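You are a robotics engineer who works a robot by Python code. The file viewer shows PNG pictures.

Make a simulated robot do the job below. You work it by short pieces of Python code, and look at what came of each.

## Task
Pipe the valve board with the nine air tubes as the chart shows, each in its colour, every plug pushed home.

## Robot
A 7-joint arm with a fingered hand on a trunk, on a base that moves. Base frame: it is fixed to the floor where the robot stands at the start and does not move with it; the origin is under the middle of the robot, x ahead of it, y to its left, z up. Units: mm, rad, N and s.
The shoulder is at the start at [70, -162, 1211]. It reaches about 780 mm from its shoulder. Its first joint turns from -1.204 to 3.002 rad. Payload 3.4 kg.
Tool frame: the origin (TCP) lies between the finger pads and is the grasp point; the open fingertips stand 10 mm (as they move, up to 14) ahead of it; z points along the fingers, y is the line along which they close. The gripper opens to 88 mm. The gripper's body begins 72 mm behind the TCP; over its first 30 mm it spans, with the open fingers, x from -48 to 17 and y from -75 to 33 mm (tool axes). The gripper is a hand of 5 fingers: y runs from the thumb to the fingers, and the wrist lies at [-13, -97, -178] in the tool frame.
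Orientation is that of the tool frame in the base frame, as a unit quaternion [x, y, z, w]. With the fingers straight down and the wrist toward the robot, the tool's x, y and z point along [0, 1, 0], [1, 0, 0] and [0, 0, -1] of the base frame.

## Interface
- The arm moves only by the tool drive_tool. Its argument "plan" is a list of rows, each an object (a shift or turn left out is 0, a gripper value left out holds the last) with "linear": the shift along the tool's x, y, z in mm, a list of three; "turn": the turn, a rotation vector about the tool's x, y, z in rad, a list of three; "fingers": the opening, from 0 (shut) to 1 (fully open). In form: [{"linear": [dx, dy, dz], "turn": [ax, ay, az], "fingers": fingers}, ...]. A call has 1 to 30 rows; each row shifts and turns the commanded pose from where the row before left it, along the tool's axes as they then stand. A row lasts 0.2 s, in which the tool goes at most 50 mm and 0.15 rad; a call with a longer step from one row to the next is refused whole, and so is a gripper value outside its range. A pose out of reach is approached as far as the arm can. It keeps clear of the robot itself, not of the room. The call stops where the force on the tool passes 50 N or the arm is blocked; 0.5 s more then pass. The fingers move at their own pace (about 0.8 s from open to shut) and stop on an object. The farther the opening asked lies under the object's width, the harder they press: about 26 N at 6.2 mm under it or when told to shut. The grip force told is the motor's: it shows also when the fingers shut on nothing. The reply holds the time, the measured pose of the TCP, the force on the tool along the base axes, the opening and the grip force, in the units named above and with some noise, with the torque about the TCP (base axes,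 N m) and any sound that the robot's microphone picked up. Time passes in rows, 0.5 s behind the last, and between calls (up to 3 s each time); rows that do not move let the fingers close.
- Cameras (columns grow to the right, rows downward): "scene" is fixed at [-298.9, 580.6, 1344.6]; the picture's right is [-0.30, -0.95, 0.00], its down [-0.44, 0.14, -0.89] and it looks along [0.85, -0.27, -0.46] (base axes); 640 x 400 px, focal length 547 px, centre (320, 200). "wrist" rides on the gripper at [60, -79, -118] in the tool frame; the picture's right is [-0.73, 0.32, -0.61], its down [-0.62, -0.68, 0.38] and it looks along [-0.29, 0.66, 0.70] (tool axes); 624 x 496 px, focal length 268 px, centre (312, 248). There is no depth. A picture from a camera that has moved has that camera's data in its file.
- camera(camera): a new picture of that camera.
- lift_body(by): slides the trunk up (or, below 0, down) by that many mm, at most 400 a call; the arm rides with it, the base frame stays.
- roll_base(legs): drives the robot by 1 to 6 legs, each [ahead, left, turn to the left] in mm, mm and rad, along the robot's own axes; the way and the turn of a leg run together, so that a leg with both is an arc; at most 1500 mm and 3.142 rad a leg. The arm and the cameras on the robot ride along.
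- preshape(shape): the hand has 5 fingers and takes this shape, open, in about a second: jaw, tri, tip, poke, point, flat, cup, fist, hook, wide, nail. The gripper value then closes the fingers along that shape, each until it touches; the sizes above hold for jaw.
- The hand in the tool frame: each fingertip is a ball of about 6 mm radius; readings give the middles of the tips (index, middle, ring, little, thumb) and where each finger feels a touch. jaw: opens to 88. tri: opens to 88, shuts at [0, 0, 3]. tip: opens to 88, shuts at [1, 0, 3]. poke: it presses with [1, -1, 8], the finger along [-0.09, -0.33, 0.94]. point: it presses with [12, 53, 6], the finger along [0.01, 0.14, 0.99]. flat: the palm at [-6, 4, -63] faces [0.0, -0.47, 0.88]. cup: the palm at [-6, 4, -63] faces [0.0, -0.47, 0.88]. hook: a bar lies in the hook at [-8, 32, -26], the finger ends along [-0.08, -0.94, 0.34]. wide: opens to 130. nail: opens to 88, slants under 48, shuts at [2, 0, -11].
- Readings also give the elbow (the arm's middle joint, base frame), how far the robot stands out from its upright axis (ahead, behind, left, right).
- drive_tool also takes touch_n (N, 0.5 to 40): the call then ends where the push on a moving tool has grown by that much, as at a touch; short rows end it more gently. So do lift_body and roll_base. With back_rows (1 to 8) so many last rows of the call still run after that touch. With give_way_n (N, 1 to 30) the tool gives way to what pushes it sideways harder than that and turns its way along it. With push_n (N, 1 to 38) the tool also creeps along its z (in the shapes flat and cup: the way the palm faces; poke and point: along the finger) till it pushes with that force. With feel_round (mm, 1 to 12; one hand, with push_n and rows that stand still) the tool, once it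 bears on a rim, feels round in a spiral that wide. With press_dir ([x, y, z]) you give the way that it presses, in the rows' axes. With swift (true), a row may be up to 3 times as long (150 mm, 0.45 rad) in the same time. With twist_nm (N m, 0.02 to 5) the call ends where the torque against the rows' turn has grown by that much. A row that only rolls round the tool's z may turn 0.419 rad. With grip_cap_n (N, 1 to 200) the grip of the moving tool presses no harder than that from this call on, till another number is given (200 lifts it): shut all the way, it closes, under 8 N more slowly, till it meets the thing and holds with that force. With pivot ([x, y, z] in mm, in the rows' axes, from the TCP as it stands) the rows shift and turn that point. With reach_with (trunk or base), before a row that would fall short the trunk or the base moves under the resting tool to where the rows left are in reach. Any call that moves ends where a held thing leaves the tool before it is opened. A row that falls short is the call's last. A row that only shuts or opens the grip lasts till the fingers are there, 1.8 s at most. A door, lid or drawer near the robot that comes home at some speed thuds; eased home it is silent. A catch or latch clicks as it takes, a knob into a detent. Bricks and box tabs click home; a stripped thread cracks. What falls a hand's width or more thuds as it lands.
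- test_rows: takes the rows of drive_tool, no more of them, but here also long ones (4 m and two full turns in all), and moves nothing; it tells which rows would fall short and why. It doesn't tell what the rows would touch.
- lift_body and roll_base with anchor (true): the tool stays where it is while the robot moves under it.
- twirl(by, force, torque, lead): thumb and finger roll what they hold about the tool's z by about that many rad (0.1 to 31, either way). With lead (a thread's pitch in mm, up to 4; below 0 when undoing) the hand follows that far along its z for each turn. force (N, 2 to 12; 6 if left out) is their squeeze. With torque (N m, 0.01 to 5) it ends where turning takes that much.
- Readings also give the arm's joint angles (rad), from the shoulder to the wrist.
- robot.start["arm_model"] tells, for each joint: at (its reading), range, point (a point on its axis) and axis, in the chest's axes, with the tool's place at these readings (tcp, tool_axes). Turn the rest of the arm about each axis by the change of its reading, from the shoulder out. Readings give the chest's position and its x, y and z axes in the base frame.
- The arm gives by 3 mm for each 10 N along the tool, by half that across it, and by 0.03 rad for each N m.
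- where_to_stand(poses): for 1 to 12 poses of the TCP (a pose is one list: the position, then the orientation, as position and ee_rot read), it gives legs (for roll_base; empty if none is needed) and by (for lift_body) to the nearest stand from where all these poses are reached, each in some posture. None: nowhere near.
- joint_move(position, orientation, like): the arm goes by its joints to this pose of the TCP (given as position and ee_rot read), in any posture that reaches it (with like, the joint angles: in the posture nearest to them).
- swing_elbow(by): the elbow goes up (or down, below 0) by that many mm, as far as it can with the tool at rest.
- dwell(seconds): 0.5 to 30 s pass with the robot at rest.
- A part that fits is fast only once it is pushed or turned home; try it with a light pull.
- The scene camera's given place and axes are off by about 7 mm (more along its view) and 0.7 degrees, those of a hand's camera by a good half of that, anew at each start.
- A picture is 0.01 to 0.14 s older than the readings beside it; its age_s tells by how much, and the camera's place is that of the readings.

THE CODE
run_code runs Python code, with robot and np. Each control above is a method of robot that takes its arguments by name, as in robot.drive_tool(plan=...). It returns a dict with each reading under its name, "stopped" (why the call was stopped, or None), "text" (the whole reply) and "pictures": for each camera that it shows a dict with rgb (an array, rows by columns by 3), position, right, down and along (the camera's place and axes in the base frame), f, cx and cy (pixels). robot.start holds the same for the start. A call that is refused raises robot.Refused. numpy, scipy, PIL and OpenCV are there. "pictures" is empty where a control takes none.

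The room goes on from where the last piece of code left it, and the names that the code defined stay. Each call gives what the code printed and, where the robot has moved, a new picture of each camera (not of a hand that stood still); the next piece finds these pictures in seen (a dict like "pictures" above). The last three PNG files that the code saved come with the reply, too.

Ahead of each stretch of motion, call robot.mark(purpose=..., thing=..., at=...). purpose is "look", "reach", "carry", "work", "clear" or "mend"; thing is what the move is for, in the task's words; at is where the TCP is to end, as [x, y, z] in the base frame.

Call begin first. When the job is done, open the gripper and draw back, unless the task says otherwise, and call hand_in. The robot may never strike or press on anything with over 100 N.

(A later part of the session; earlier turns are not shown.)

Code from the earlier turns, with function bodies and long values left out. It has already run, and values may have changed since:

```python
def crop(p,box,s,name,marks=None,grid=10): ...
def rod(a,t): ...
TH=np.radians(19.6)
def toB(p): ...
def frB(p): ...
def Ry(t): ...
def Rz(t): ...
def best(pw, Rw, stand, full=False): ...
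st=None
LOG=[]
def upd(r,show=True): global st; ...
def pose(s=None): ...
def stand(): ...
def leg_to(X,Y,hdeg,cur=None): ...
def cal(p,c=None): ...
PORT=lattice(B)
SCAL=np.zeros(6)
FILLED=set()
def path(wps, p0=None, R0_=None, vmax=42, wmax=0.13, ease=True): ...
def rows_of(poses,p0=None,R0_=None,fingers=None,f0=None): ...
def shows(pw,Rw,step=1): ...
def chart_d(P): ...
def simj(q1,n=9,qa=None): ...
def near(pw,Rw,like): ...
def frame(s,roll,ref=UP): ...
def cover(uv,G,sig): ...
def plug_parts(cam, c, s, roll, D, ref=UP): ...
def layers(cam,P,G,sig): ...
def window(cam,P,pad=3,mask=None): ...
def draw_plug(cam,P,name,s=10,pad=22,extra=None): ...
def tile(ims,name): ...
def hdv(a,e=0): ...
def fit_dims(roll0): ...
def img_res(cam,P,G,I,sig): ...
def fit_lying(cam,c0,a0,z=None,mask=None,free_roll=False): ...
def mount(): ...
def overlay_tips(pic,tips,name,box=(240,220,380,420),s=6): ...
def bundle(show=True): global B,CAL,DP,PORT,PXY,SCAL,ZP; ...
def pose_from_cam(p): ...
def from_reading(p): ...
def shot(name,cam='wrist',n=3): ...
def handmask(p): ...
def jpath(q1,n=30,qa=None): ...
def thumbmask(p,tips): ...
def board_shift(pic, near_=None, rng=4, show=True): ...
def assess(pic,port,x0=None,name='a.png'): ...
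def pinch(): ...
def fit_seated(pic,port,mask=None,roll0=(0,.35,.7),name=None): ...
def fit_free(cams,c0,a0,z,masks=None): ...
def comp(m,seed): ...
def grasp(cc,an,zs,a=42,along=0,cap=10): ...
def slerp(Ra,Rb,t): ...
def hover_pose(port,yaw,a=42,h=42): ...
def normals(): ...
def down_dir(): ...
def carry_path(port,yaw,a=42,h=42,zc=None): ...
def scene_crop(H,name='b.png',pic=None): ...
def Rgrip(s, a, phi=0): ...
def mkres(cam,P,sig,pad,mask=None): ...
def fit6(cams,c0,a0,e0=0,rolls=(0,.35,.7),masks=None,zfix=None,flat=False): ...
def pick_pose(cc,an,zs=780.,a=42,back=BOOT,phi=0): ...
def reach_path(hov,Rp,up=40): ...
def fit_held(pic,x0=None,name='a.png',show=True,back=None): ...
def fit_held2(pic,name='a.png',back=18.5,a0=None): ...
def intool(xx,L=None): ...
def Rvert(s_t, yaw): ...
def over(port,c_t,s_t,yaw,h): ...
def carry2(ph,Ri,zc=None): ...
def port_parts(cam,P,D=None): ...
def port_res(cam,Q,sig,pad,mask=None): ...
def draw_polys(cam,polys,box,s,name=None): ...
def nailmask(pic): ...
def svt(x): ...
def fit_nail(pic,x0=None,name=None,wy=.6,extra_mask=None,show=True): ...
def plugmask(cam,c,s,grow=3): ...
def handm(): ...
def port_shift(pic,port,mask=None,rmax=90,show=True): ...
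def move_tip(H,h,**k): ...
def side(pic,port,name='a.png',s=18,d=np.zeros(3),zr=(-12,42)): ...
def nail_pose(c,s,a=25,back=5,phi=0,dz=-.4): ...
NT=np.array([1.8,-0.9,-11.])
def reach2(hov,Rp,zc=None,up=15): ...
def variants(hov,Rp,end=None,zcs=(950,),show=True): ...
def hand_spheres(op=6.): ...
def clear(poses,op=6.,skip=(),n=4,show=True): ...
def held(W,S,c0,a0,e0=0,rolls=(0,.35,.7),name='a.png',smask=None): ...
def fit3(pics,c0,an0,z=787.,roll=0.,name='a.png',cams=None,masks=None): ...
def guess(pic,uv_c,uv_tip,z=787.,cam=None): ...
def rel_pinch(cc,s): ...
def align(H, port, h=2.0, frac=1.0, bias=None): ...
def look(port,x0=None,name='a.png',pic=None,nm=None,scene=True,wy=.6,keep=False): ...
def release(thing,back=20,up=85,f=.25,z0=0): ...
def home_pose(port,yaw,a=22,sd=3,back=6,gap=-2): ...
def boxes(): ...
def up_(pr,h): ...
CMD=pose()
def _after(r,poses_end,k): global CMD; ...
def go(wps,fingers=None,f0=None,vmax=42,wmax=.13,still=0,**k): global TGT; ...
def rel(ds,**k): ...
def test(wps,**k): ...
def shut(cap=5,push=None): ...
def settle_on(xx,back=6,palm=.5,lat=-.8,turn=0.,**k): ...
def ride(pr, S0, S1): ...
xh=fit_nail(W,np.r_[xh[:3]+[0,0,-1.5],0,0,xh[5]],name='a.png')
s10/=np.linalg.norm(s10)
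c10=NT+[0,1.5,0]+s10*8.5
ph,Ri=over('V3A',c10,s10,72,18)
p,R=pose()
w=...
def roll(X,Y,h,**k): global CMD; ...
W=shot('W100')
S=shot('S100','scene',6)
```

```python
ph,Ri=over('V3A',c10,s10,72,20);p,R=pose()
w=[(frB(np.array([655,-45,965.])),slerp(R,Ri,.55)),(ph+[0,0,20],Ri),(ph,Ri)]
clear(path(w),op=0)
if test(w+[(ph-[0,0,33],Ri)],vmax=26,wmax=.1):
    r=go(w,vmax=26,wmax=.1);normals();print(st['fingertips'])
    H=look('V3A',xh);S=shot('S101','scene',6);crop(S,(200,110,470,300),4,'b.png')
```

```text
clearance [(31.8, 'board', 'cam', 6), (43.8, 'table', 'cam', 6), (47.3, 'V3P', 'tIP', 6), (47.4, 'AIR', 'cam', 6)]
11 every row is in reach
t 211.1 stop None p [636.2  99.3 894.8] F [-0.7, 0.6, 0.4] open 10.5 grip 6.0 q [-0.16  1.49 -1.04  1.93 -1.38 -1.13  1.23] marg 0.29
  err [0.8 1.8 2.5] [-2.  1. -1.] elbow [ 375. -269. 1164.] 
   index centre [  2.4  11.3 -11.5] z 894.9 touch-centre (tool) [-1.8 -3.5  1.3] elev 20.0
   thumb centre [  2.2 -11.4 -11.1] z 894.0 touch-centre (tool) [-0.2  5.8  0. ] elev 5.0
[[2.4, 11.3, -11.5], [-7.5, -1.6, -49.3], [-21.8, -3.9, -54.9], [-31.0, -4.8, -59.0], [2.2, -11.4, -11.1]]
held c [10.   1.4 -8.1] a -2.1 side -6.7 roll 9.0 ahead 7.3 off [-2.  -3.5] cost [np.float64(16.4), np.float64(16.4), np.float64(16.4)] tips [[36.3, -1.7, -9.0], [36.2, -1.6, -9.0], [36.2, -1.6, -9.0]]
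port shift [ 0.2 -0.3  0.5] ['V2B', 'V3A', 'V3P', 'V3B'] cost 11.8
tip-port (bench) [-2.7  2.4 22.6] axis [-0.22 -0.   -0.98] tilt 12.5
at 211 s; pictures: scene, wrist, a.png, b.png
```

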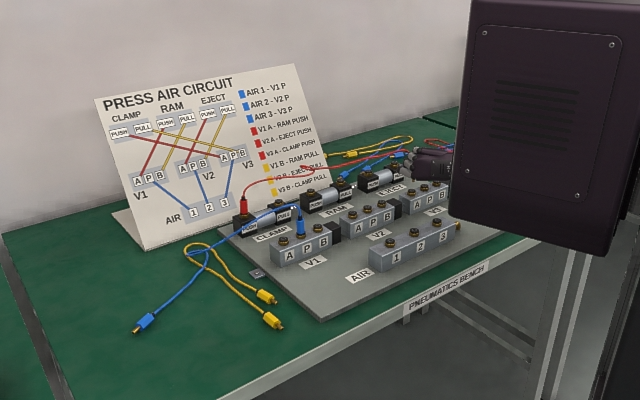

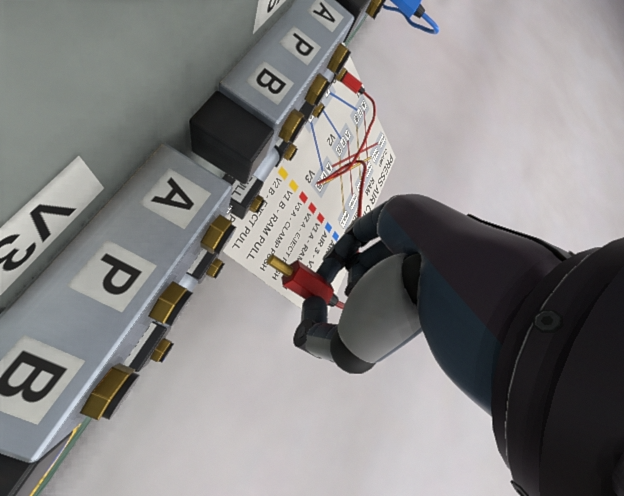

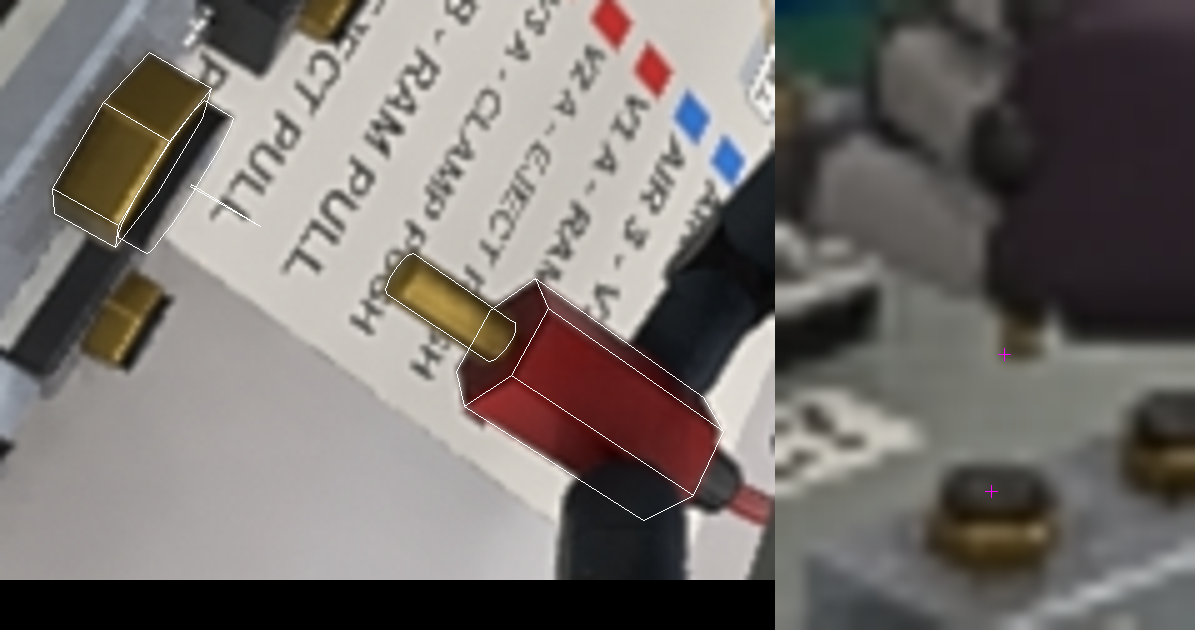

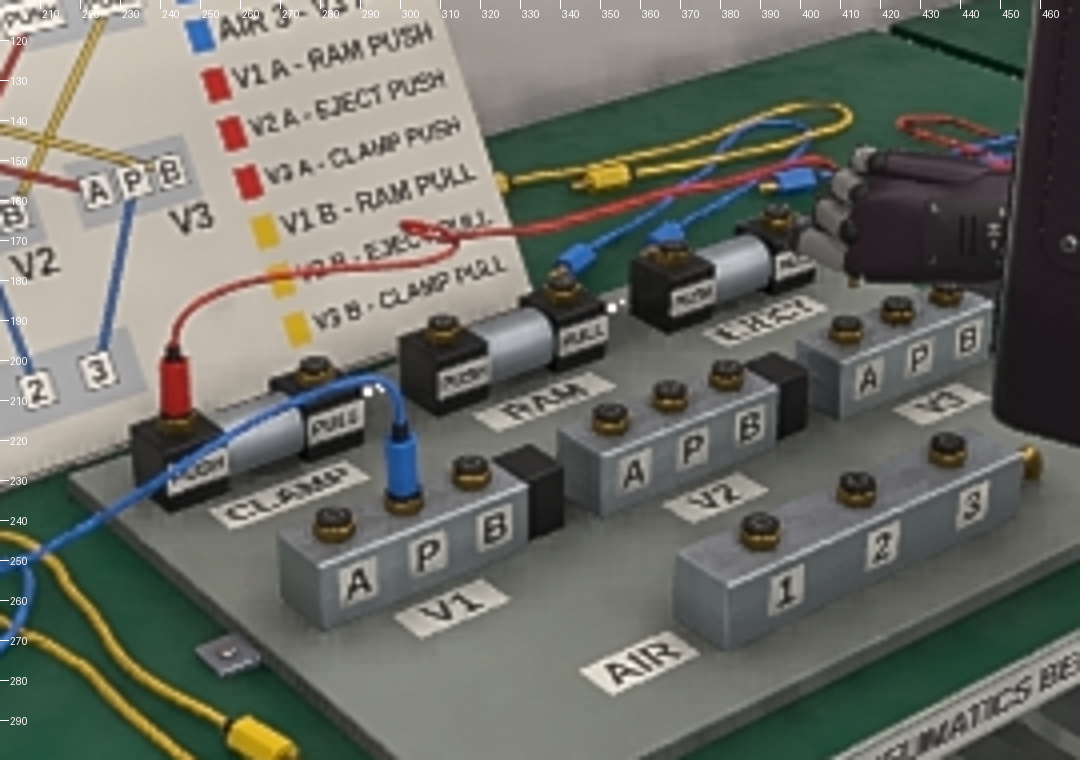

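```python
_fit_nail0=fit_nail
def fit_nail(pic,x0=None,name=None,wy=.6,extra_mask=None,show=True,k=.85):
    x=_fit_nail0(pic,x0,name,wy,extra_mask,show).copy();mt=mount()
    tips=np.array(pic['reply']['fingertips']);mid=(tips[0]+tips[4])/2+[0,.5,0];s=svt(x);n=np.cross(s,[0,1.,0]);mid=mid+n*.9
    v=x[:3]+s*((mid-x[:3])@s)-mt['position'];v/=np.linalg.norm(v);vp=v-s*(v@s);d=mid-x[:3];d-=s*(d@s);t=(d@vp)/(vp@vp)*k
    u=x[:3]-mt['position'];x[:3]+=u/np.linalg.norm(u)*t
    if show: print('   ray correction',round(t,1))
    return x
H=look('V3A',H['x'],pic=H['W'],name=None)
r=move_tip(H,2.5)
H=look('V3A',H['x'])
```

```text
held c [ 9.9  1.5 -8. ] a -2.1 side -6.7 roll 9.0 ahead 7.3 off [-2.1 -3.6] cost [np.float64(16.4), np.float64(16.4), np.float64(23.0)] tips [[36.2, -1.6, -8.9], [36.2, -1.6, -8.9], [36.7, -2.3, -9.7]]
   ray correction -3.2
port shift [ 0.2 -0.3  0.5] ['V2B', 'V3A', 'V3P', 'V3B'] cost 11.8
tip-port (bench) [-5.6  1.6 21.8] axis [-0.22 -0.   -0.98] tilt 12.5
t 212.2 stop None p [641.5  99.6 873.5] F [-0.6, 0.6, -0.7] open 10.5 grip 5.8 q [-0.14  1.43 -1.03  1.85 -1.42 -1.09  1.25] marg 0.32
  moved [  5.3   0.3 -21.3] asked [  5.8   0.4 -19.3]  [2.4, 11.3, -11.5] [2.2, -11.4, -11.1] 
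held c [ 9.9  1.4 -8.2] a -1.4 side -6.3 roll 9.0 ahead 7.4 off [-2.  -3.3] cost [np.float64(17.7), np.float64(17.8), np.float64(25.3)] tips [[36.3, -1.5, -8.9], [36.3, -1.5, -8.9], [36.8, -2.7, -10.3]]
   ray correction -2.9
port shift [-0.  -0.2 -1. ] ['V2B', 'V3A', 'V3P', 'V3B'] cost 28.5
tip-port (bench) [0.1 0.1 2.1] axis [-0.2   0.   -0.98] tilt 11.8
at 212 s; pictures: scene, wrist, a.png
```

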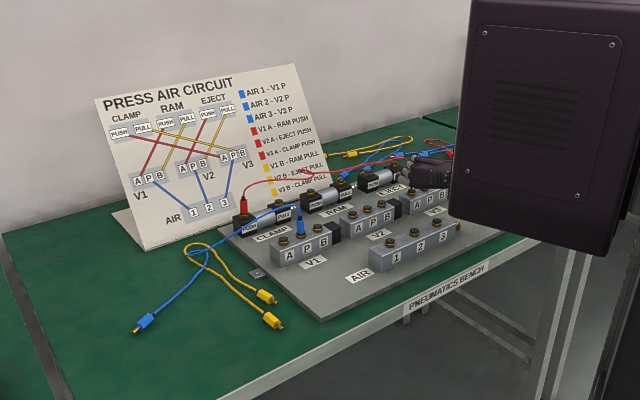

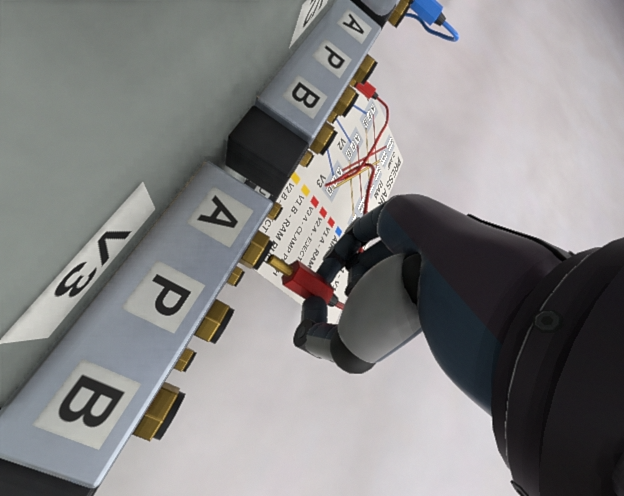

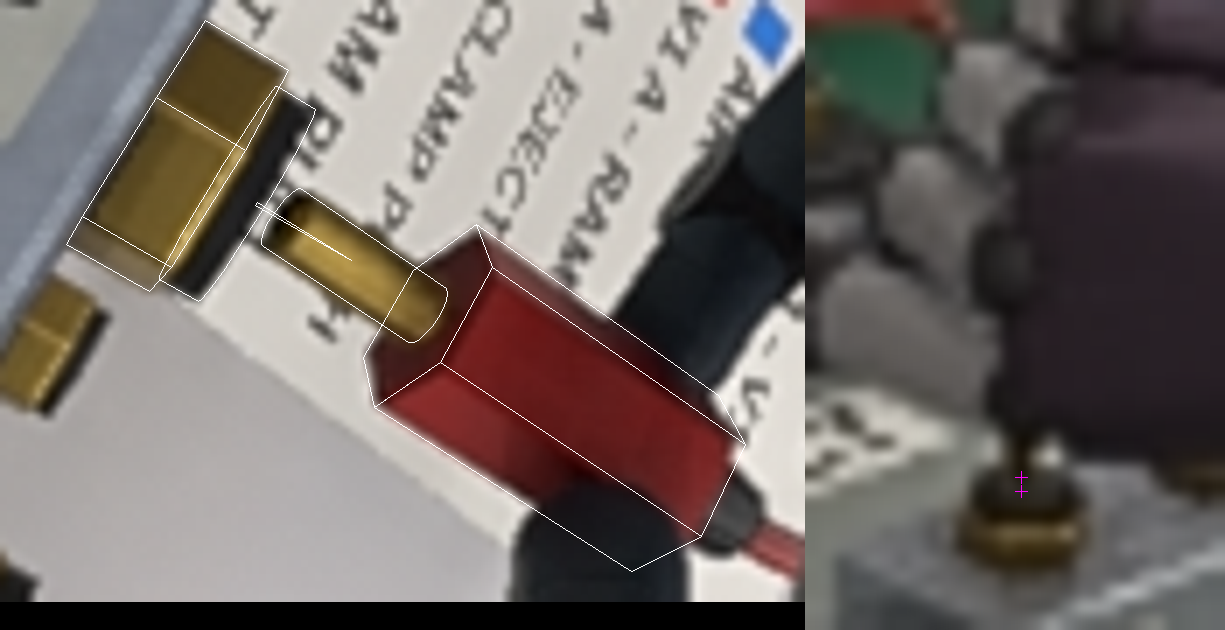

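```python
robot.mark(purpose='work',thing="red tube's second plug into V3 A",at=(pose()[0]-[0,0,18]).tolist())
def about_pinch(d,tilt_deg=0.):
    # commanded pose with the pinch shifted by d and the hand tipped steeper by tilt_deg
    c,Rc=CMD;t=np.array(st['fingertips']);m=(t[0]+t[4])/2;yv=Rc[:,1].copy();yv[2]=0;yv/=np.linalg.norm(yv)
    Rn=rod(yv,np.radians(tilt_deg))@Rc
    if tilt_deg and (Rn[2,2]-Rc[2,2])*tilt_deg>0: Rn=rod(yv,-np.radians(tilt_deg))@Rc
    return c+Rc@m+np.array(d,float)-Rn@m,Rn
lean=H['s'].copy();lean[2]=0;Lp=34.
w=[about_pinch([0,0,-3.2]),about_pinch(lean*Lp*.4+[0,0,-4.8],2.5),about_pinch(lean*Lp*.8+[0,0,-6.0],5),about_pinch(lean*Lp+[0,0,-7.2],7)]
r=upd(robot.drive_tool(plan=rows_of(w,*CMD),touch_n=5.5));_after(r,w[-1],{});normals();print(st['fingertips'])
W=shot('W102');side(W,'V3A','a.png',12);S=shot('S102','scene',6);crop(S,(395,160,430,205),14,'b.png')
```

```text
t 213.5 stop None p [634.6  97.5 866. ] F [0.1, 0.9, 2.6] open 10.4 grip 13.3 q [-0.15  1.47 -1.03  1.89 -1.36 -1.02  1.3 ] marg 0.4
   index centre [ 2.1 12.1 -9.8] z 867.4 touch-centre (tool) [-2.1 -3.7  2. ] elev 16.0
   thumb centre [  1.7  -9.7 -12.4] z 867.5 touch-centre (tool) [0.8 4.1 3.1] elev -16.0
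[[2.1, 12.1, -9.8], [-7.5, -1.6, -49.3], [-21.8, -3.9, -54.9], [-31.0, -4.8, -59.0], [1.7, -9.7, -12.4]]
at 213 s; pictures: scene, wrist, a.png, b.png
```

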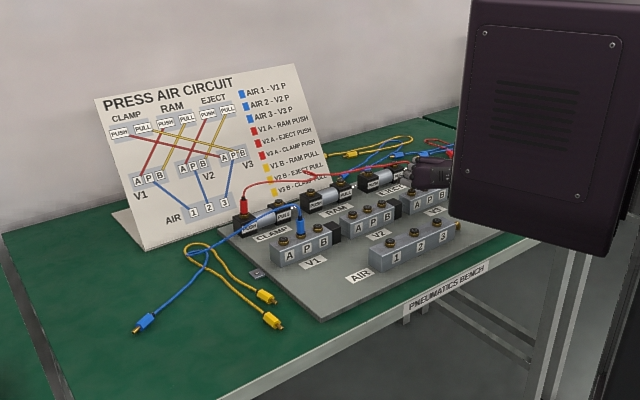

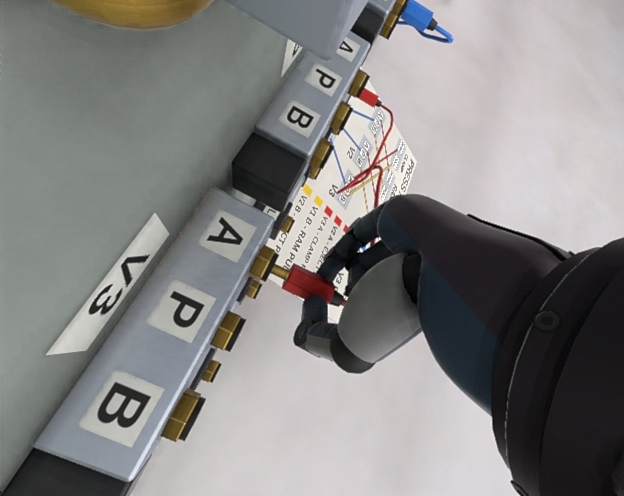

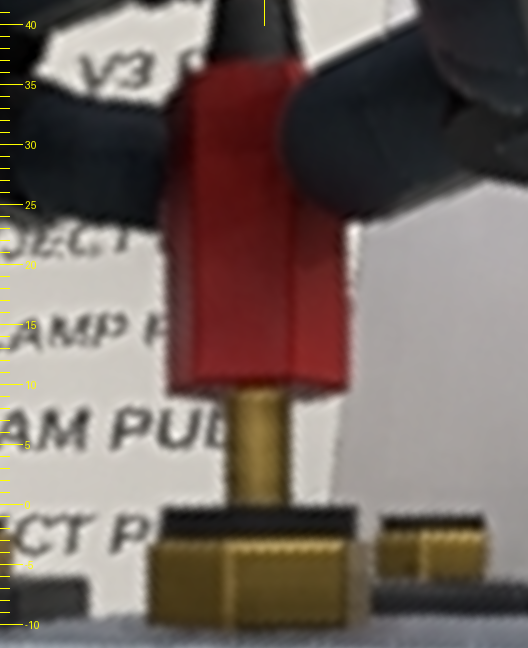

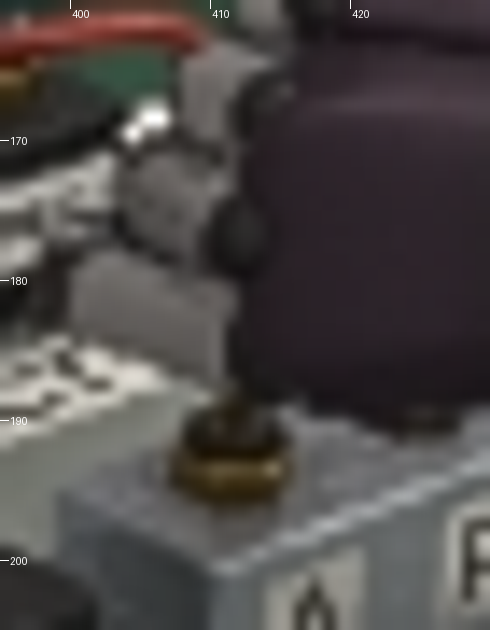

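```python
R=pose()[1];hb=R[:,2].copy();hb[2]=0;hb/=np.linalg.norm(hb)
r=rel([hb*.6+[0,0,-2.5],hb*1+[0,0,-5],hb*1+[0,0,-7.5],hb*1+[0,0,-10]],touch_n=10,grip_cap_n=18,fingers=0);normals();print(st['torque'])
W=shot('W103');side(W,'V3A','a.png',12);
```

```text
t 214.7 stop None p [635.6  96.7 859.3] F [-0.2, -0.2, 12.9] open 10.1 grip 17.8 q [-0.15  1.44 -1.03  1.86 -1.38 -1.01  1.32] marg 0.4
  moved [ 1.  -0.8 -6.7] asked [  1.   0. -10.]  [1.8, 10.4, -11.7] [0.3, -9.1, -12.3] 
   index centre [  1.8  10.4 -11.7] z 861.4 touch-centre (tool) [ 0.4 -2.1  1.8] elev -21.0
   thumb centre [  0.3  -9.1 -12.3] z 862.1 touch-centre (tool) [0.8 3.  2.2] elev -19.0
[0.01, 0.13, -0.01]
at 215 s; pictures: scene, wrist, a.png
```

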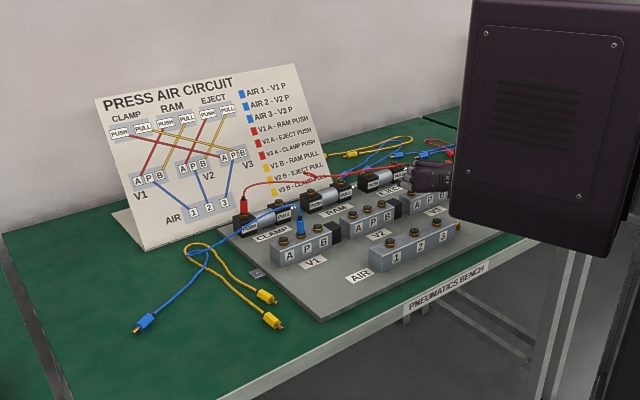

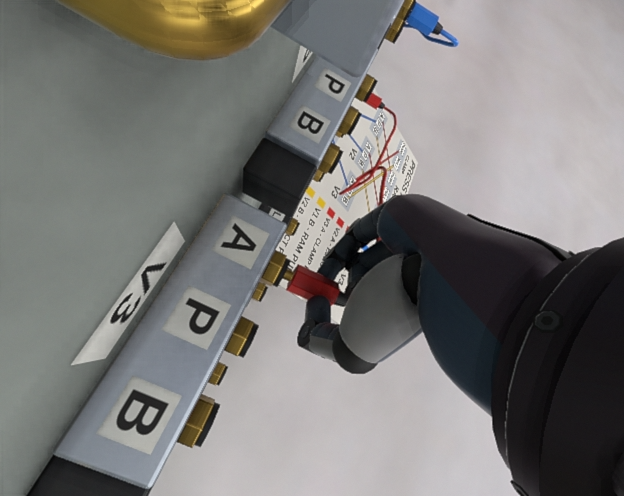

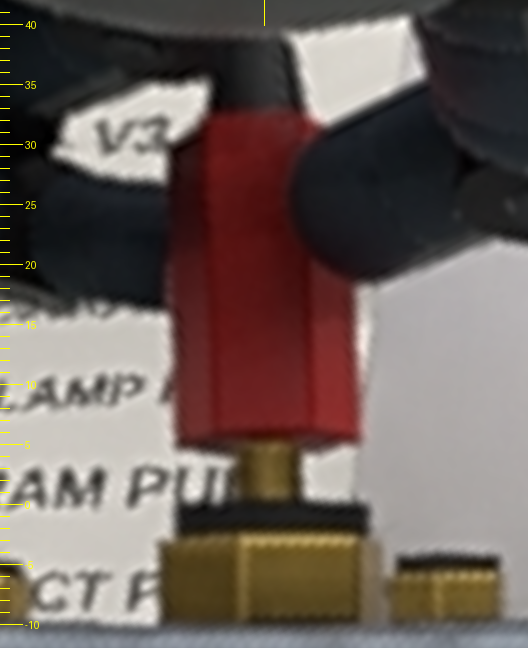

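```python
r=rel([hb*.4+[0,0,-2.5],hb*.8+[0,0,-5],hb*.8+[0,0,-7.5],hb*.8+[0,0,-10]],grip_cap_n=22,fingers=0);normals();print(st['torque'])
W=shot('W104');side(W,'V3A','a.png',12);
```

```text
t 216.0 stop None p [635.2  96.1 852.6] F [-2.2, -2.2, 19.6] open 10.6 grip 21.4 q [-0.14  1.42 -1.03  1.82 -1.4  -1.    1.33] marg 0.41
  moved [-0.4 -0.6 -6.7] asked [  0.8   0.  -10. ]  [1.8, 10.4, -11.7] [-2.6, -8.4, -13.7] snap
   index centre [  1.8  10.4 -11.7] z 854.8 touch-centre (tool) [ 0.5 -2.2  0.7] elev -20.0
   thumb centre [ -2.6  -8.4 -13.7] z 858.5 touch-centre (tool) [2.4 2.8 4. ] elev -37.0
[0.08, 0.21, -0.01]
at 216 s; pictures: scene, wrist, a.png
```

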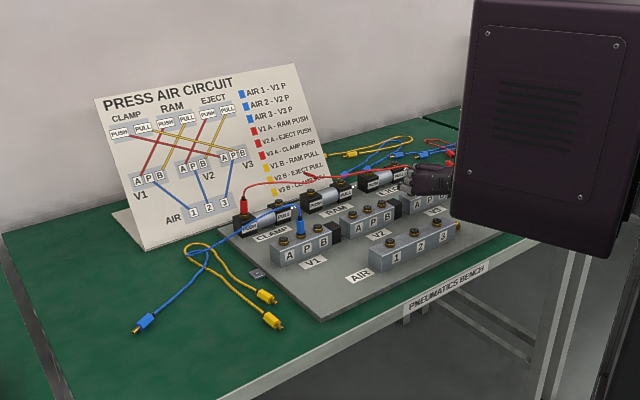

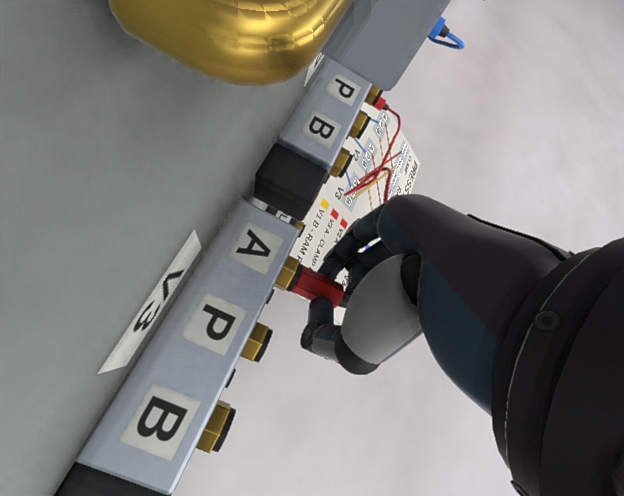

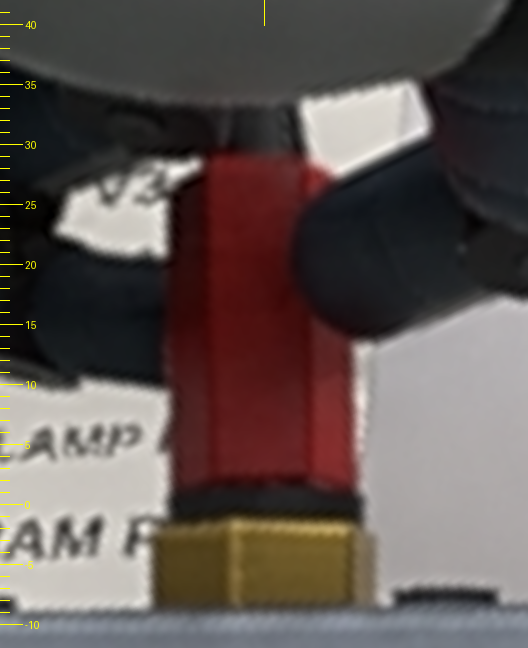

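```python
def tug(port,pull=3.5):
    F=np.array(st['force']);dz=(F[2]+pull)*.56;lat=np.r_[F[:2]*.25,0]
    r=rel([lat*.5+[0,0,dz*.5],lat+[0,0,dz]],touch_n=max(3,F[2]+pull+1));W=shot('W%d'%len(LOG));return side(W,port,None,10)
i0=tug('V3A');Fz=st['force'][2]
FILLED.add('V3A')
r=release("red tube's second plug in V3 A",z0=min(0,Fz*.5),up=80)
W=shot('W105');S=shot('S105','scene',6);tile([i0,side(W,'V3A',None,10)],'a.png');crop(S,(120,110,470,345),3,'b.png')
```

```text
t 217.0 stop None p [636.9  95.5 855.1] F [-0.9, 0.0, -4.8] open 10.0 grip 22.0 q [-0.15  1.44 -1.03  1.85 -1.38 -1.01  1.32] marg 0.4
  moved [ 1.7 -0.6  2.5] asked [-0.6 -0.6 12.9]  [3.0, 10.5, -10.7] [1.3, -10.1, -12.2] 
t 219.0 stop None p [611.8  96.8 936.4] F [-1.2, -0.8, 0.6] open 22.9 grip 0.1 q [-0.2   1.72 -1.06  2.18 -1.26 -1.15  1.25] marg 0.26
  moved [-25.1   1.3  81.3] asked [-24.   -0.7  80. ]  [1.6, 16.6, -10.9] [2.0, -16.3, -11.6] 
None None
at 219 s; pictures: scene, wrist, a.png, b.png
```

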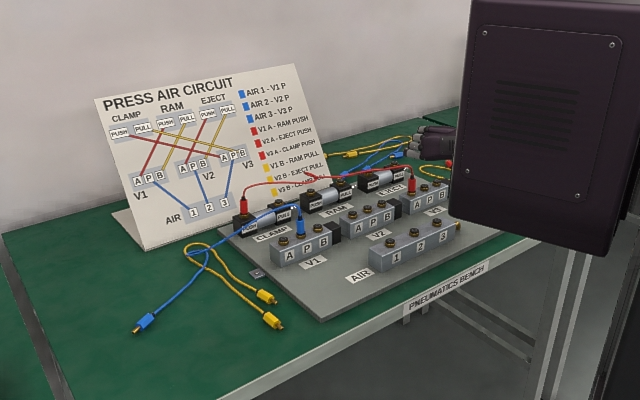

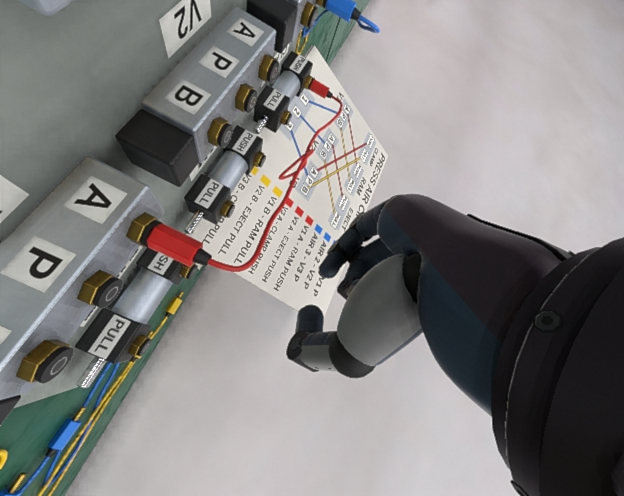

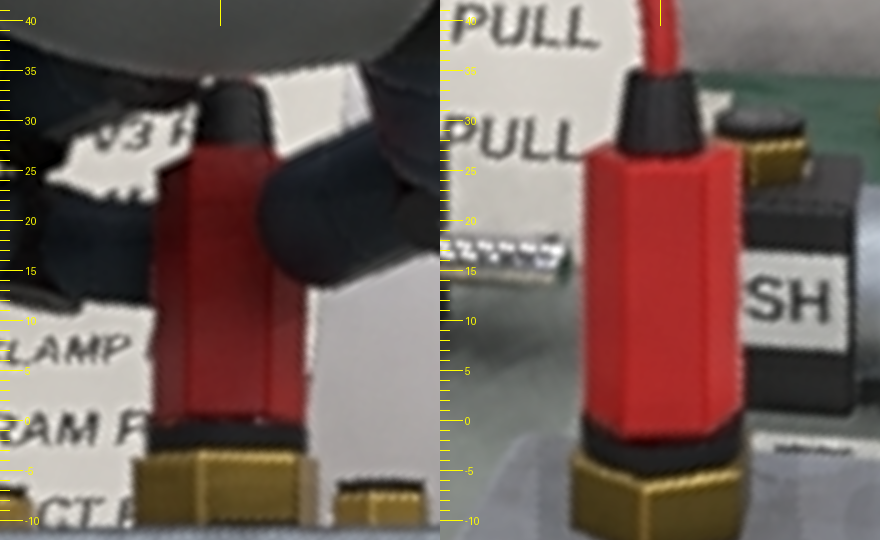

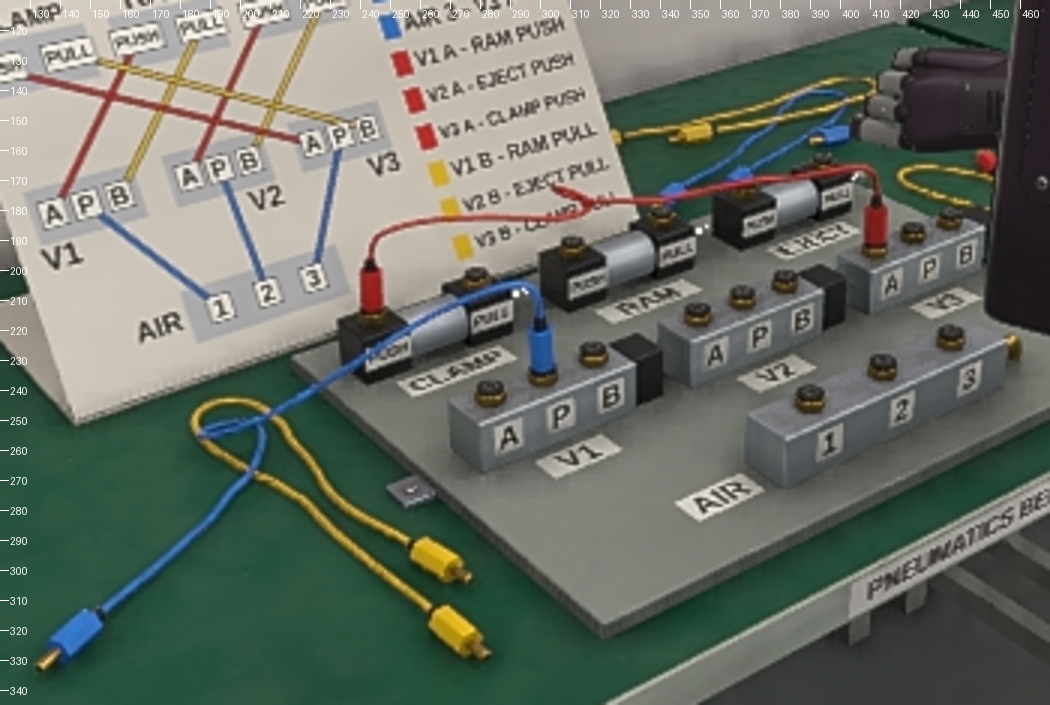

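```python
SC=cal(S,SCAL);cb,ab=fit3([S],*guess(S,(145,322),(133.5,332.5),cam=SC),cams=[SC],masks=[None],name='a.png');print(toB(cb))
def lowest(poses,op=4):
    Hs,Hr,Hn=hand_spheres(op);out=[]
    for p,R in poses:
        Xb=(p+Hs@R.T)@Rz(TH);k=(Xb[:,0]>470)&(Xb[:,0]<800)&(np.abs(Xb[:,1])<250)
        out.append((Xb[k,2]-Hr[k]).min() if k.any() else 9999)
    return np.round(out)
def plan_move(hov,Rp,end=None,zcs=(975,),appr=28,vias=(None,),fr=((.2,.7),(.05,.35),(.35,.85),(.6,1.)),show=True,**k):
    p,R=CMD;out=[]
    for zc in zcs:
     for via in vias:
      for f1,f2 in fr:
        def at(t,z):
            q=p*(1-t)+hov*t
            if via is not None: q=q+frB(np.array([*via,0.]))*(1 if t>.3 else .4)
            q[2]=z;return q
        w=[(at(.15,p[2]+(zc-p[2])*.85),slerp(R,Rp,f1)),(at(.65,zc),slerp(R,Rp,f2)),(hov+[0,0,appr],slerp(R,Rp,.98 if f2<1 else 1)),(hov,Rp)]
        P=path(w+(end or []),*CMD,**k);rows=rows_of(P,*CMD)
        if len(rows)>30: P=path(w+(end or []),*CMD,vmax=48,wmax=.145);rows=rows_of(P,*CMD)
        t=robot.test_rows(plan=rows[:30])['text'].split('\n')[0];ok='every row' in t
        if show: print(zc,via,f1,f2,len(rows),t[:130])
        if ok:
            P=path(w,*CMD,**k);clear(P,op=4);print('   lowest over board',lowest(P));return w
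    return None
g,Rp=nail_pose(cb,hdv(ab),24,6);hov=g+[0,0,22]
w=plan_move(hov,Rp,[(g,Rp)])
```

```text
lying [420.8 645.6] heading 138.5 cost 11.4
[613.01 467.04 787.  ]
975 None 0.2 0.7 18 would fall short: row 4, 5, 6, 7 (row 4: joint 4 at its end (1 is at the shoulder); short by 10.0 mm and 0.035 rad; another postur
975 None 0.05 0.35 21 would fall short: row 5, 6, 7 (row 5: joint 4 at its end (1 is at the shoulder); short by 37.0 mm and 0.07 rad; another posture of
975 None 0.35 0.85 20 every row is in reach
  clearance [(22.0, 'table', 'ttip', 19), (58.0, 'V3Aboot', 'ttip', 0), (73.8, 'V3A', 'ttip', 0), (84.1, 'AIR', 'cam', 0)]
   lowest over board [ 935.  942.  949.  956.  964.  968.  969.  971.  973.  974.  976.  977.  989. 1036. 1031. 9999. 9999. 9999. 9999. 9999.]
at 219 s; pictures: scene, wrist, a.png
```

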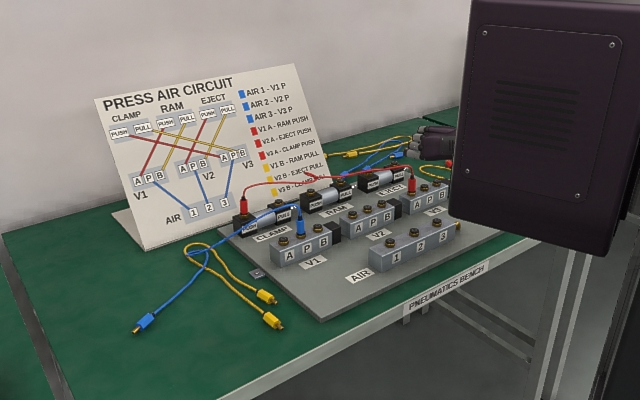

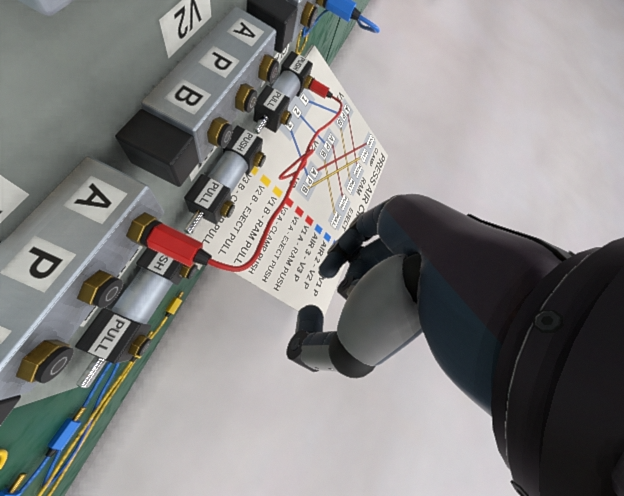

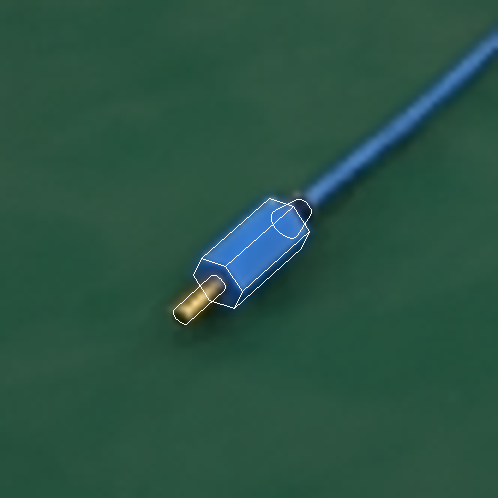

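```python
robot.mark(purpose='reach',thing="blue tube's second plug",at=g.tolist())
r=go(w,fingers=.27)
W=shot('W106');S=shot('S106','scene',6)
xx=held(W,S,cb,ab,0,rolls=(0,.5));cc,an=fit3([W],xx[:3],xx[3],name=None);d=rel_pinch(cc,hdv(an))
```

```text
t 224.1 stop None p [421.3 644.1 796.6] F [0.4, -0.2, -0.2] open 24.2 grip 0.0 q [ 0.81  0.07 -1.22  1.11  0.47 -0.74  1.09] marg 0.47
  err [-2.5 -0.1 -1.2] [ 1. -2.  6.] elbow [ 480.  104. 1006.] 
  costs [(np.float64(11.4), np.float64(-1.0)), (np.float64(11.4), np.float64(-1.0))]
c [420.7 646.3 786.8] ang [139.    0.1  -0.6] pinch: along -4.8 lat -0.8 toward palm 21.2 | a 23.9 side -0.2
lying [420.6 646.2] heading 138.8 cost 11.4
pinch along -4.9 lat -0.7 up 21.0 tips z [np.float64(807.4), np.float64(808.7)]
at 224 s; pictures: scene, wrist, a.png
```

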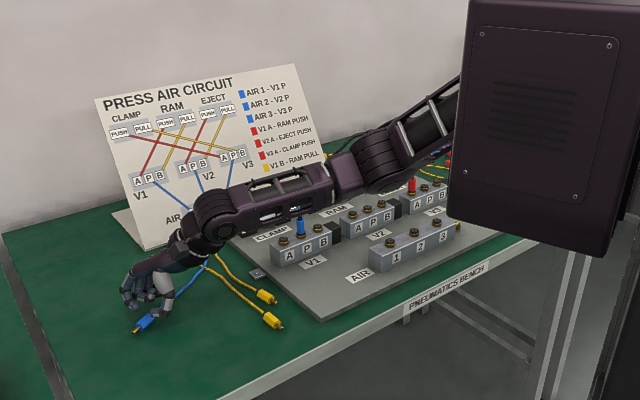

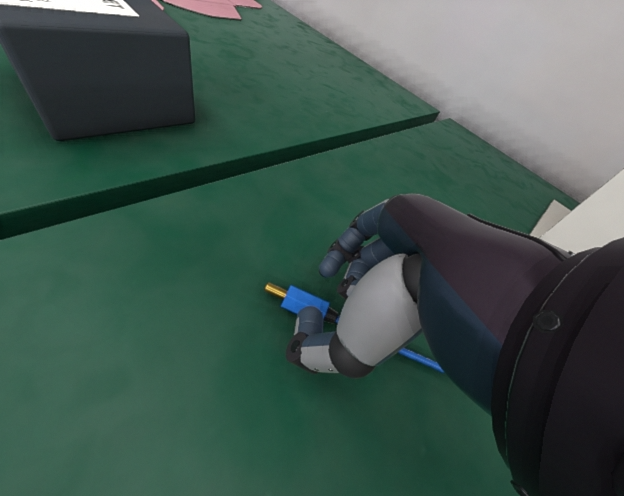

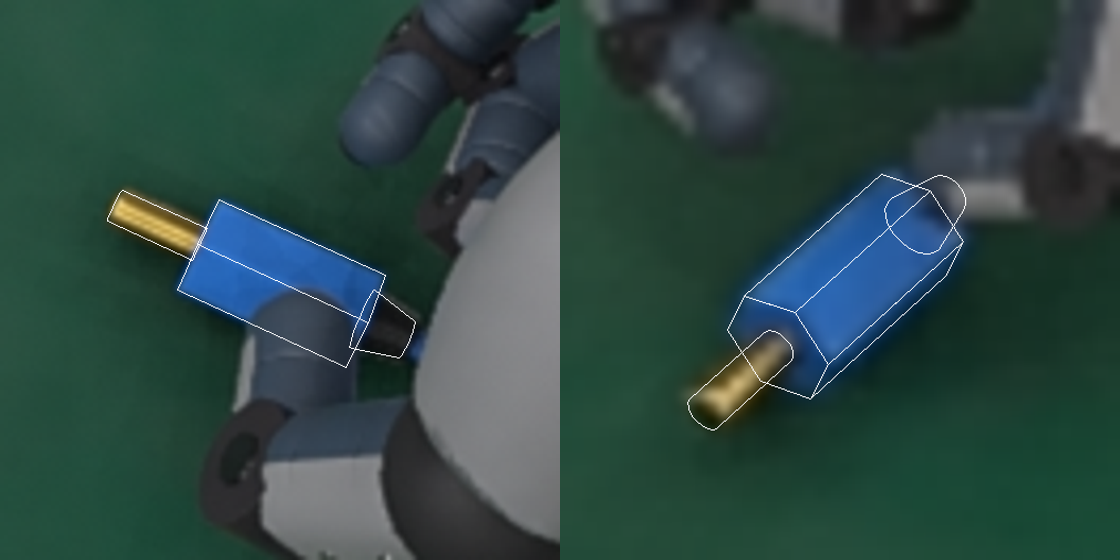

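```python
def grab_flat(cc,an,a=23,back=6,phi=0,zs=780.):
    c=np.array([cc[0],cc[1],zs+7.]);g,Rp=nail_pose(c,hdv(an),a,back,phi)
    r=go([(g+[0,0,1.5],Rp)],vmax=11,wmax=.06);rel_pinch(c,hdv(an))
    r=upd(robot.drive_tool(plan=[{'linear':[0,0,0]}]*2,push_n=2.5,press_dir=down_dir()));_after(r,None,{});rel_pinch(c,hdv(an));print(st.get('touch'))
    return shut(5,2.5)
def lift(thing,port,h=32,cap=12,side_=np.zeros(3)):
    robot.mark(purpose='carry',thing=thing,at=(PORT[port]+[0,0,20]).tolist())
    r=rel([[0,0,4],[0,0,11],[0,0,19]+side_*.3,[0,0,27]+side_*.7,[0,0,h]+side_],grip_cap_n=cap,fingers=0);normals()
    W=shot('W%d'%len(LOG));return fit_nail(W,name='a.png')
r=grab_flat(cc,an)
t=st.get('touch')
if t and t[0] and t[4] and st['opening']>6: xh=lift("blue tube's second plug to AIR 1",'AIR1')
```

```text
t 224.9 stop None p [422.3 643.8 778.8] F [-0.6, -0.7, 0.5] open 24.2 grip 0.0 q [ 0.8   0.04 -1.23  1.02  0.47 -0.69  1.06] marg 0.44
  err [-1.4 -0.9  1.5] [-3. -0.  0.] elbow [ 475.  112. 1006.] 
pinch along -5.6 lat -0.2 up 3.3 tips z [np.float64(789.6), np.float64(791.0)]
t 225.7 stop None p [423.9 642.9 776.2] F [-0.5, -1.0, 0.1] open 24.2 grip 0.2 q [ 0.8   0.03 -1.23  1.01  0.47 -0.68  1.06] marg 0.43
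pinch along -7.4 lat 0.2 up 0.7 tips z [np.float64(787.0), np.float64(788.4)]
[None, [-9.0, 0.3, -19.9], None, None, None]
t 227.5 stop None p [423.6 644.7 775. ] F [0.6, 0.1, 2.7] open 13.0 grip 5.1 q [ 0.8   0.03 -1.23  1.    0.47 -0.68  1.05] marg 0.43
   [2.5, 10.7, -11.1] [1.5, -14.4, -12.6]
   index centre [  2.5  10.7 -11.1] z 786.2 touch-centre (tool) [ 0.3 -4.  -0.8] elev 12.0
   thumb centre [  1.5 -14.4 -12.6] z 787.2 touch-centre (tool) [-1.7  3.7  2.5] elev -38.0
t 228.9 stop None p [422.3 643.3 804.5] F [0.6, 0.3, 0.2] open 9.5 grip 11.4 q [ 0.82  0.07 -1.21  1.14  0.47 -0.78  1.08] marg 0.47
  moved [-1.3 -1.4 29.5] asked [ 0.  0. 32.]  [3.1, 9.2, -12.0] [2.3, -12.9, -11.2] 
   index centre [  3.1   9.2 -12. ] z 816.7 touch-centre (tool) [-0.3 -4.2 -0.3] elev 2.0
   thumb centre [  2.3 -12.9 -11.2] z 815.7 touch-centre (tool) [-1.2  3.9 -0.1] elev -5.0
held c [ 7.  -1.1 -9.7] a 22.2 side -1.5 roll 11.0 ahead 4.7 off [-0.5 -0.2] cost [np.float64(10.7), np.float64(10.7), np.float64(10.8), np.float64(10.8)] tips [[31.5, -1.9, 0.4], [31.5, -1.9, 0.4], [32.0, -2.4, -0.4]]
   ray correction 0.4
at 229 s; pictures: scene, wrist, a.png
```

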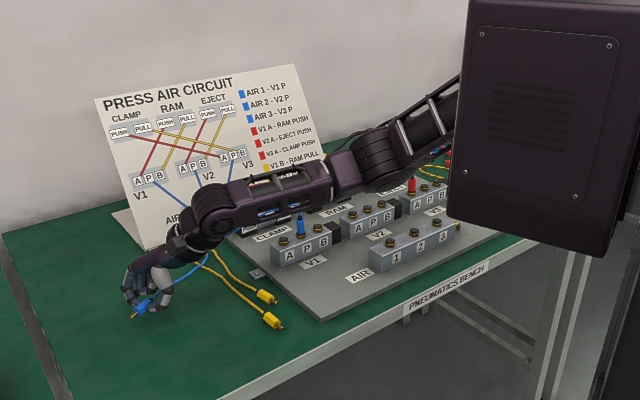

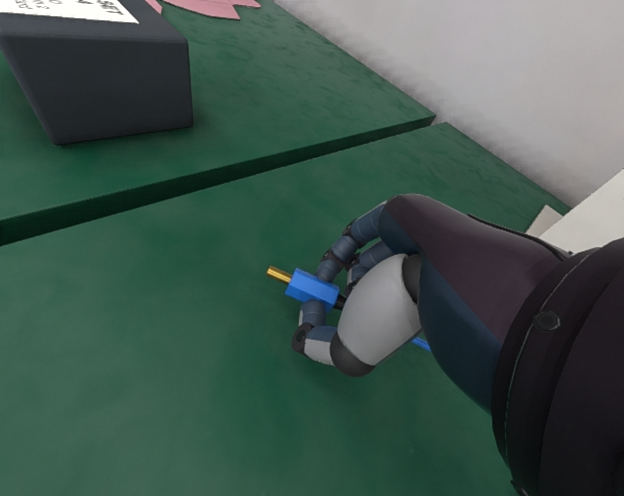

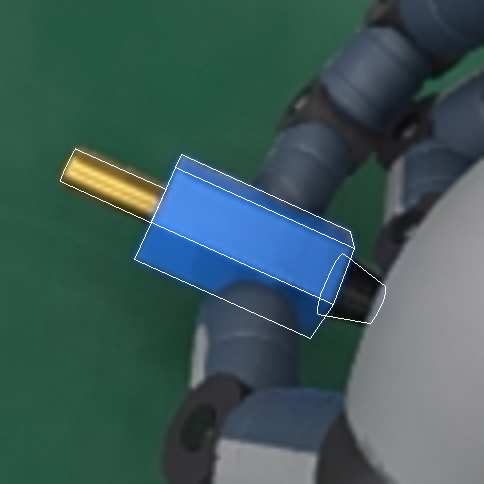

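```python
c_t,s_t=xh[:3],svt(xh)
for yaw in (70,85,100):
    ph,Ri=over('AIR1',c_t,s_t,yaw,18);print(yaw,[round(best(*q,stand()),2) for q in [(ph,Ri),(ph-[0,0,35],Ri),(ph+[0,0,50],Ri)]],end='');clear([(ph-[0,0,33],Ri)],op=0,skip=('AIR1',),n=3)
for yaw in (85,95,75):
  ph,Ri=over('AIR1',c_t,s_t,yaw,18);p,R=CMD
  for f in ((.1,.4,.8),(.2,.6,.95),(.05,.25,.6)):
    w=[(frB(np.array([600,440,890.])),slerp(R,Ri,f[0])),(frB(np.array([560,330,950.])),slerp(R,Ri,f[1])),(frB(np.array([525,170,950.])),slerp(R,Ri,f[2])),(ph+[0,0,28],Ri),(ph,Ri)]
    print(yaw,f,end=' ');test(w+[(ph-[0,0,33],Ri)],vmax=36,wmax=.12)
```

```text
70 [np.float64(0.1), np.float64(0.24), -9]  clearance [(19.6, 'AIR', 'ttip', 0), (23.5, 'AIR2', 'tIP', 0), (51.7, 'table', 'cam', 0)]
85 [np.float64(0.13), np.float64(0.27), np.float64(-0.05)]  clearance [(19.6, 'AIR', 'ttip', 0), (20.6, 'AIR2', 'tIP', 0), (43.7, 'table', 'cam', 0)]
100 [np.float64(0.21), np.float64(0.34), np.float64(0.04)]  clearance [(19.6, 'AIR', 'ttip', 0), (19.9, 'AIR2', 'tIP', 0), (35.6, 'table', 'cam', 0)]
85 (0.1, 0.4, 0.8) 19 would fall short: row 10, 11, 12, 13, 14, 15, 16, 17, 18, 19 (row 10: joint 3, 6 at its end (1 is at the shoulder); short by 8.0 mm and 0.035 rad; another posture of the arm reaches the last pose; with reach_with the robot looks for a place from which the rows are in reach)
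85 (0.2, 0.6, 0.95) 21 would fall short: row 11, 12, 13, 14, 15, 16, 17, 18, 19, 20 (row 11: joint 3, 6 at its end (1 is at the shoulder); short by 12.0 mm and 0.035 rad; another posture of the arm reaches the last pose; with reach_with the robot looks for a place from which the rows are in reach)
85 (0.05, 0.25, 0.6) 21 would fall short: row 11, 12, 13, 14, 15, 16, 17, 18, 19, 20, 21 (row 11: joint 3, 4, 6 at its end (1 is at the shoulder); short by 19.0 mm and 0.07 rad; another posture of the arm reaches the last pose; with reach_with the robot looks for a place from which the rows are in reach)
95 (0.1, 0.4, 0.8) 20 would fall short: row 11, 12, 13, 14, 15, 16, 17, 18, 19, 20 (row 11: joint 3, 6 at its end (1 is at the shoulder); short by 14.0 mm and 0.07 rad; another posture of the arm reaches the last pose; with reach_with the robot looks for a place from which the rows are in reach)
95 (0.2, 0.6, 0.95) 21 would fall short: row 11, 12, 13, 14, 15, 16, 17, 18, 19, 20, 21 (row 11: joint 3, 6 at its end (1 is at the shoulder); short by 8.0 mm and 0.035 rad; another posture of the arm reaches the last pose; with reach_with the robot looks for a place from which the rows are in reach)
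95 (0.05, 0.25, 0.6) 21 would fall short: row 11, 12, 13, 14, 15, 16, 17, 18, 19 (row 11: joint 4, 6 at its end (1 is at the shoulder); short by 24.0 mm and 0.087 rad; another posture of the arm reaches the last pose; with reach_with the robot looks for a place from which the rows are in reach)
75 (0.1, 0.4, 0.8) 19 would fall short: row 10, 11, 12, 13, 14, 15, 16, 17, 18, 19 (row 10: joint 3, 6 at its end (1 is at the shoulder); short by 7.0 mm and 0.017 rad; another posture of the arm reaches the last pose; with reach_with the robot looks for a place from which the rows are in reach)
75 (0.2, 0.6, 0.95) 20 would fall short: row 11, 12, 13, 14, 15, 16, 17, 18, 19 (row 11: joint 3, 6 at its end (1 is at the shoulder); short by 27.0 mm and 0.105 rad; another posture of the arm reaches the last pose; with reach_with the robot looks for a place from which the rows are in reach)
75 (0.05, 0.25, 0.6) 20 would fall short: row 11, 12, 13, 14, 15, 16, 17, 18, 19 (row 11: joint 3, 4, 6 at its end (1 is at the shoulder); short by 32.0 mm and 0.122 rad; another posture of the arm reaches the last pose; with reach_with the robot looks for a place from which the rows are in reach)
at 229 s; pictures: scene, wrist
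```

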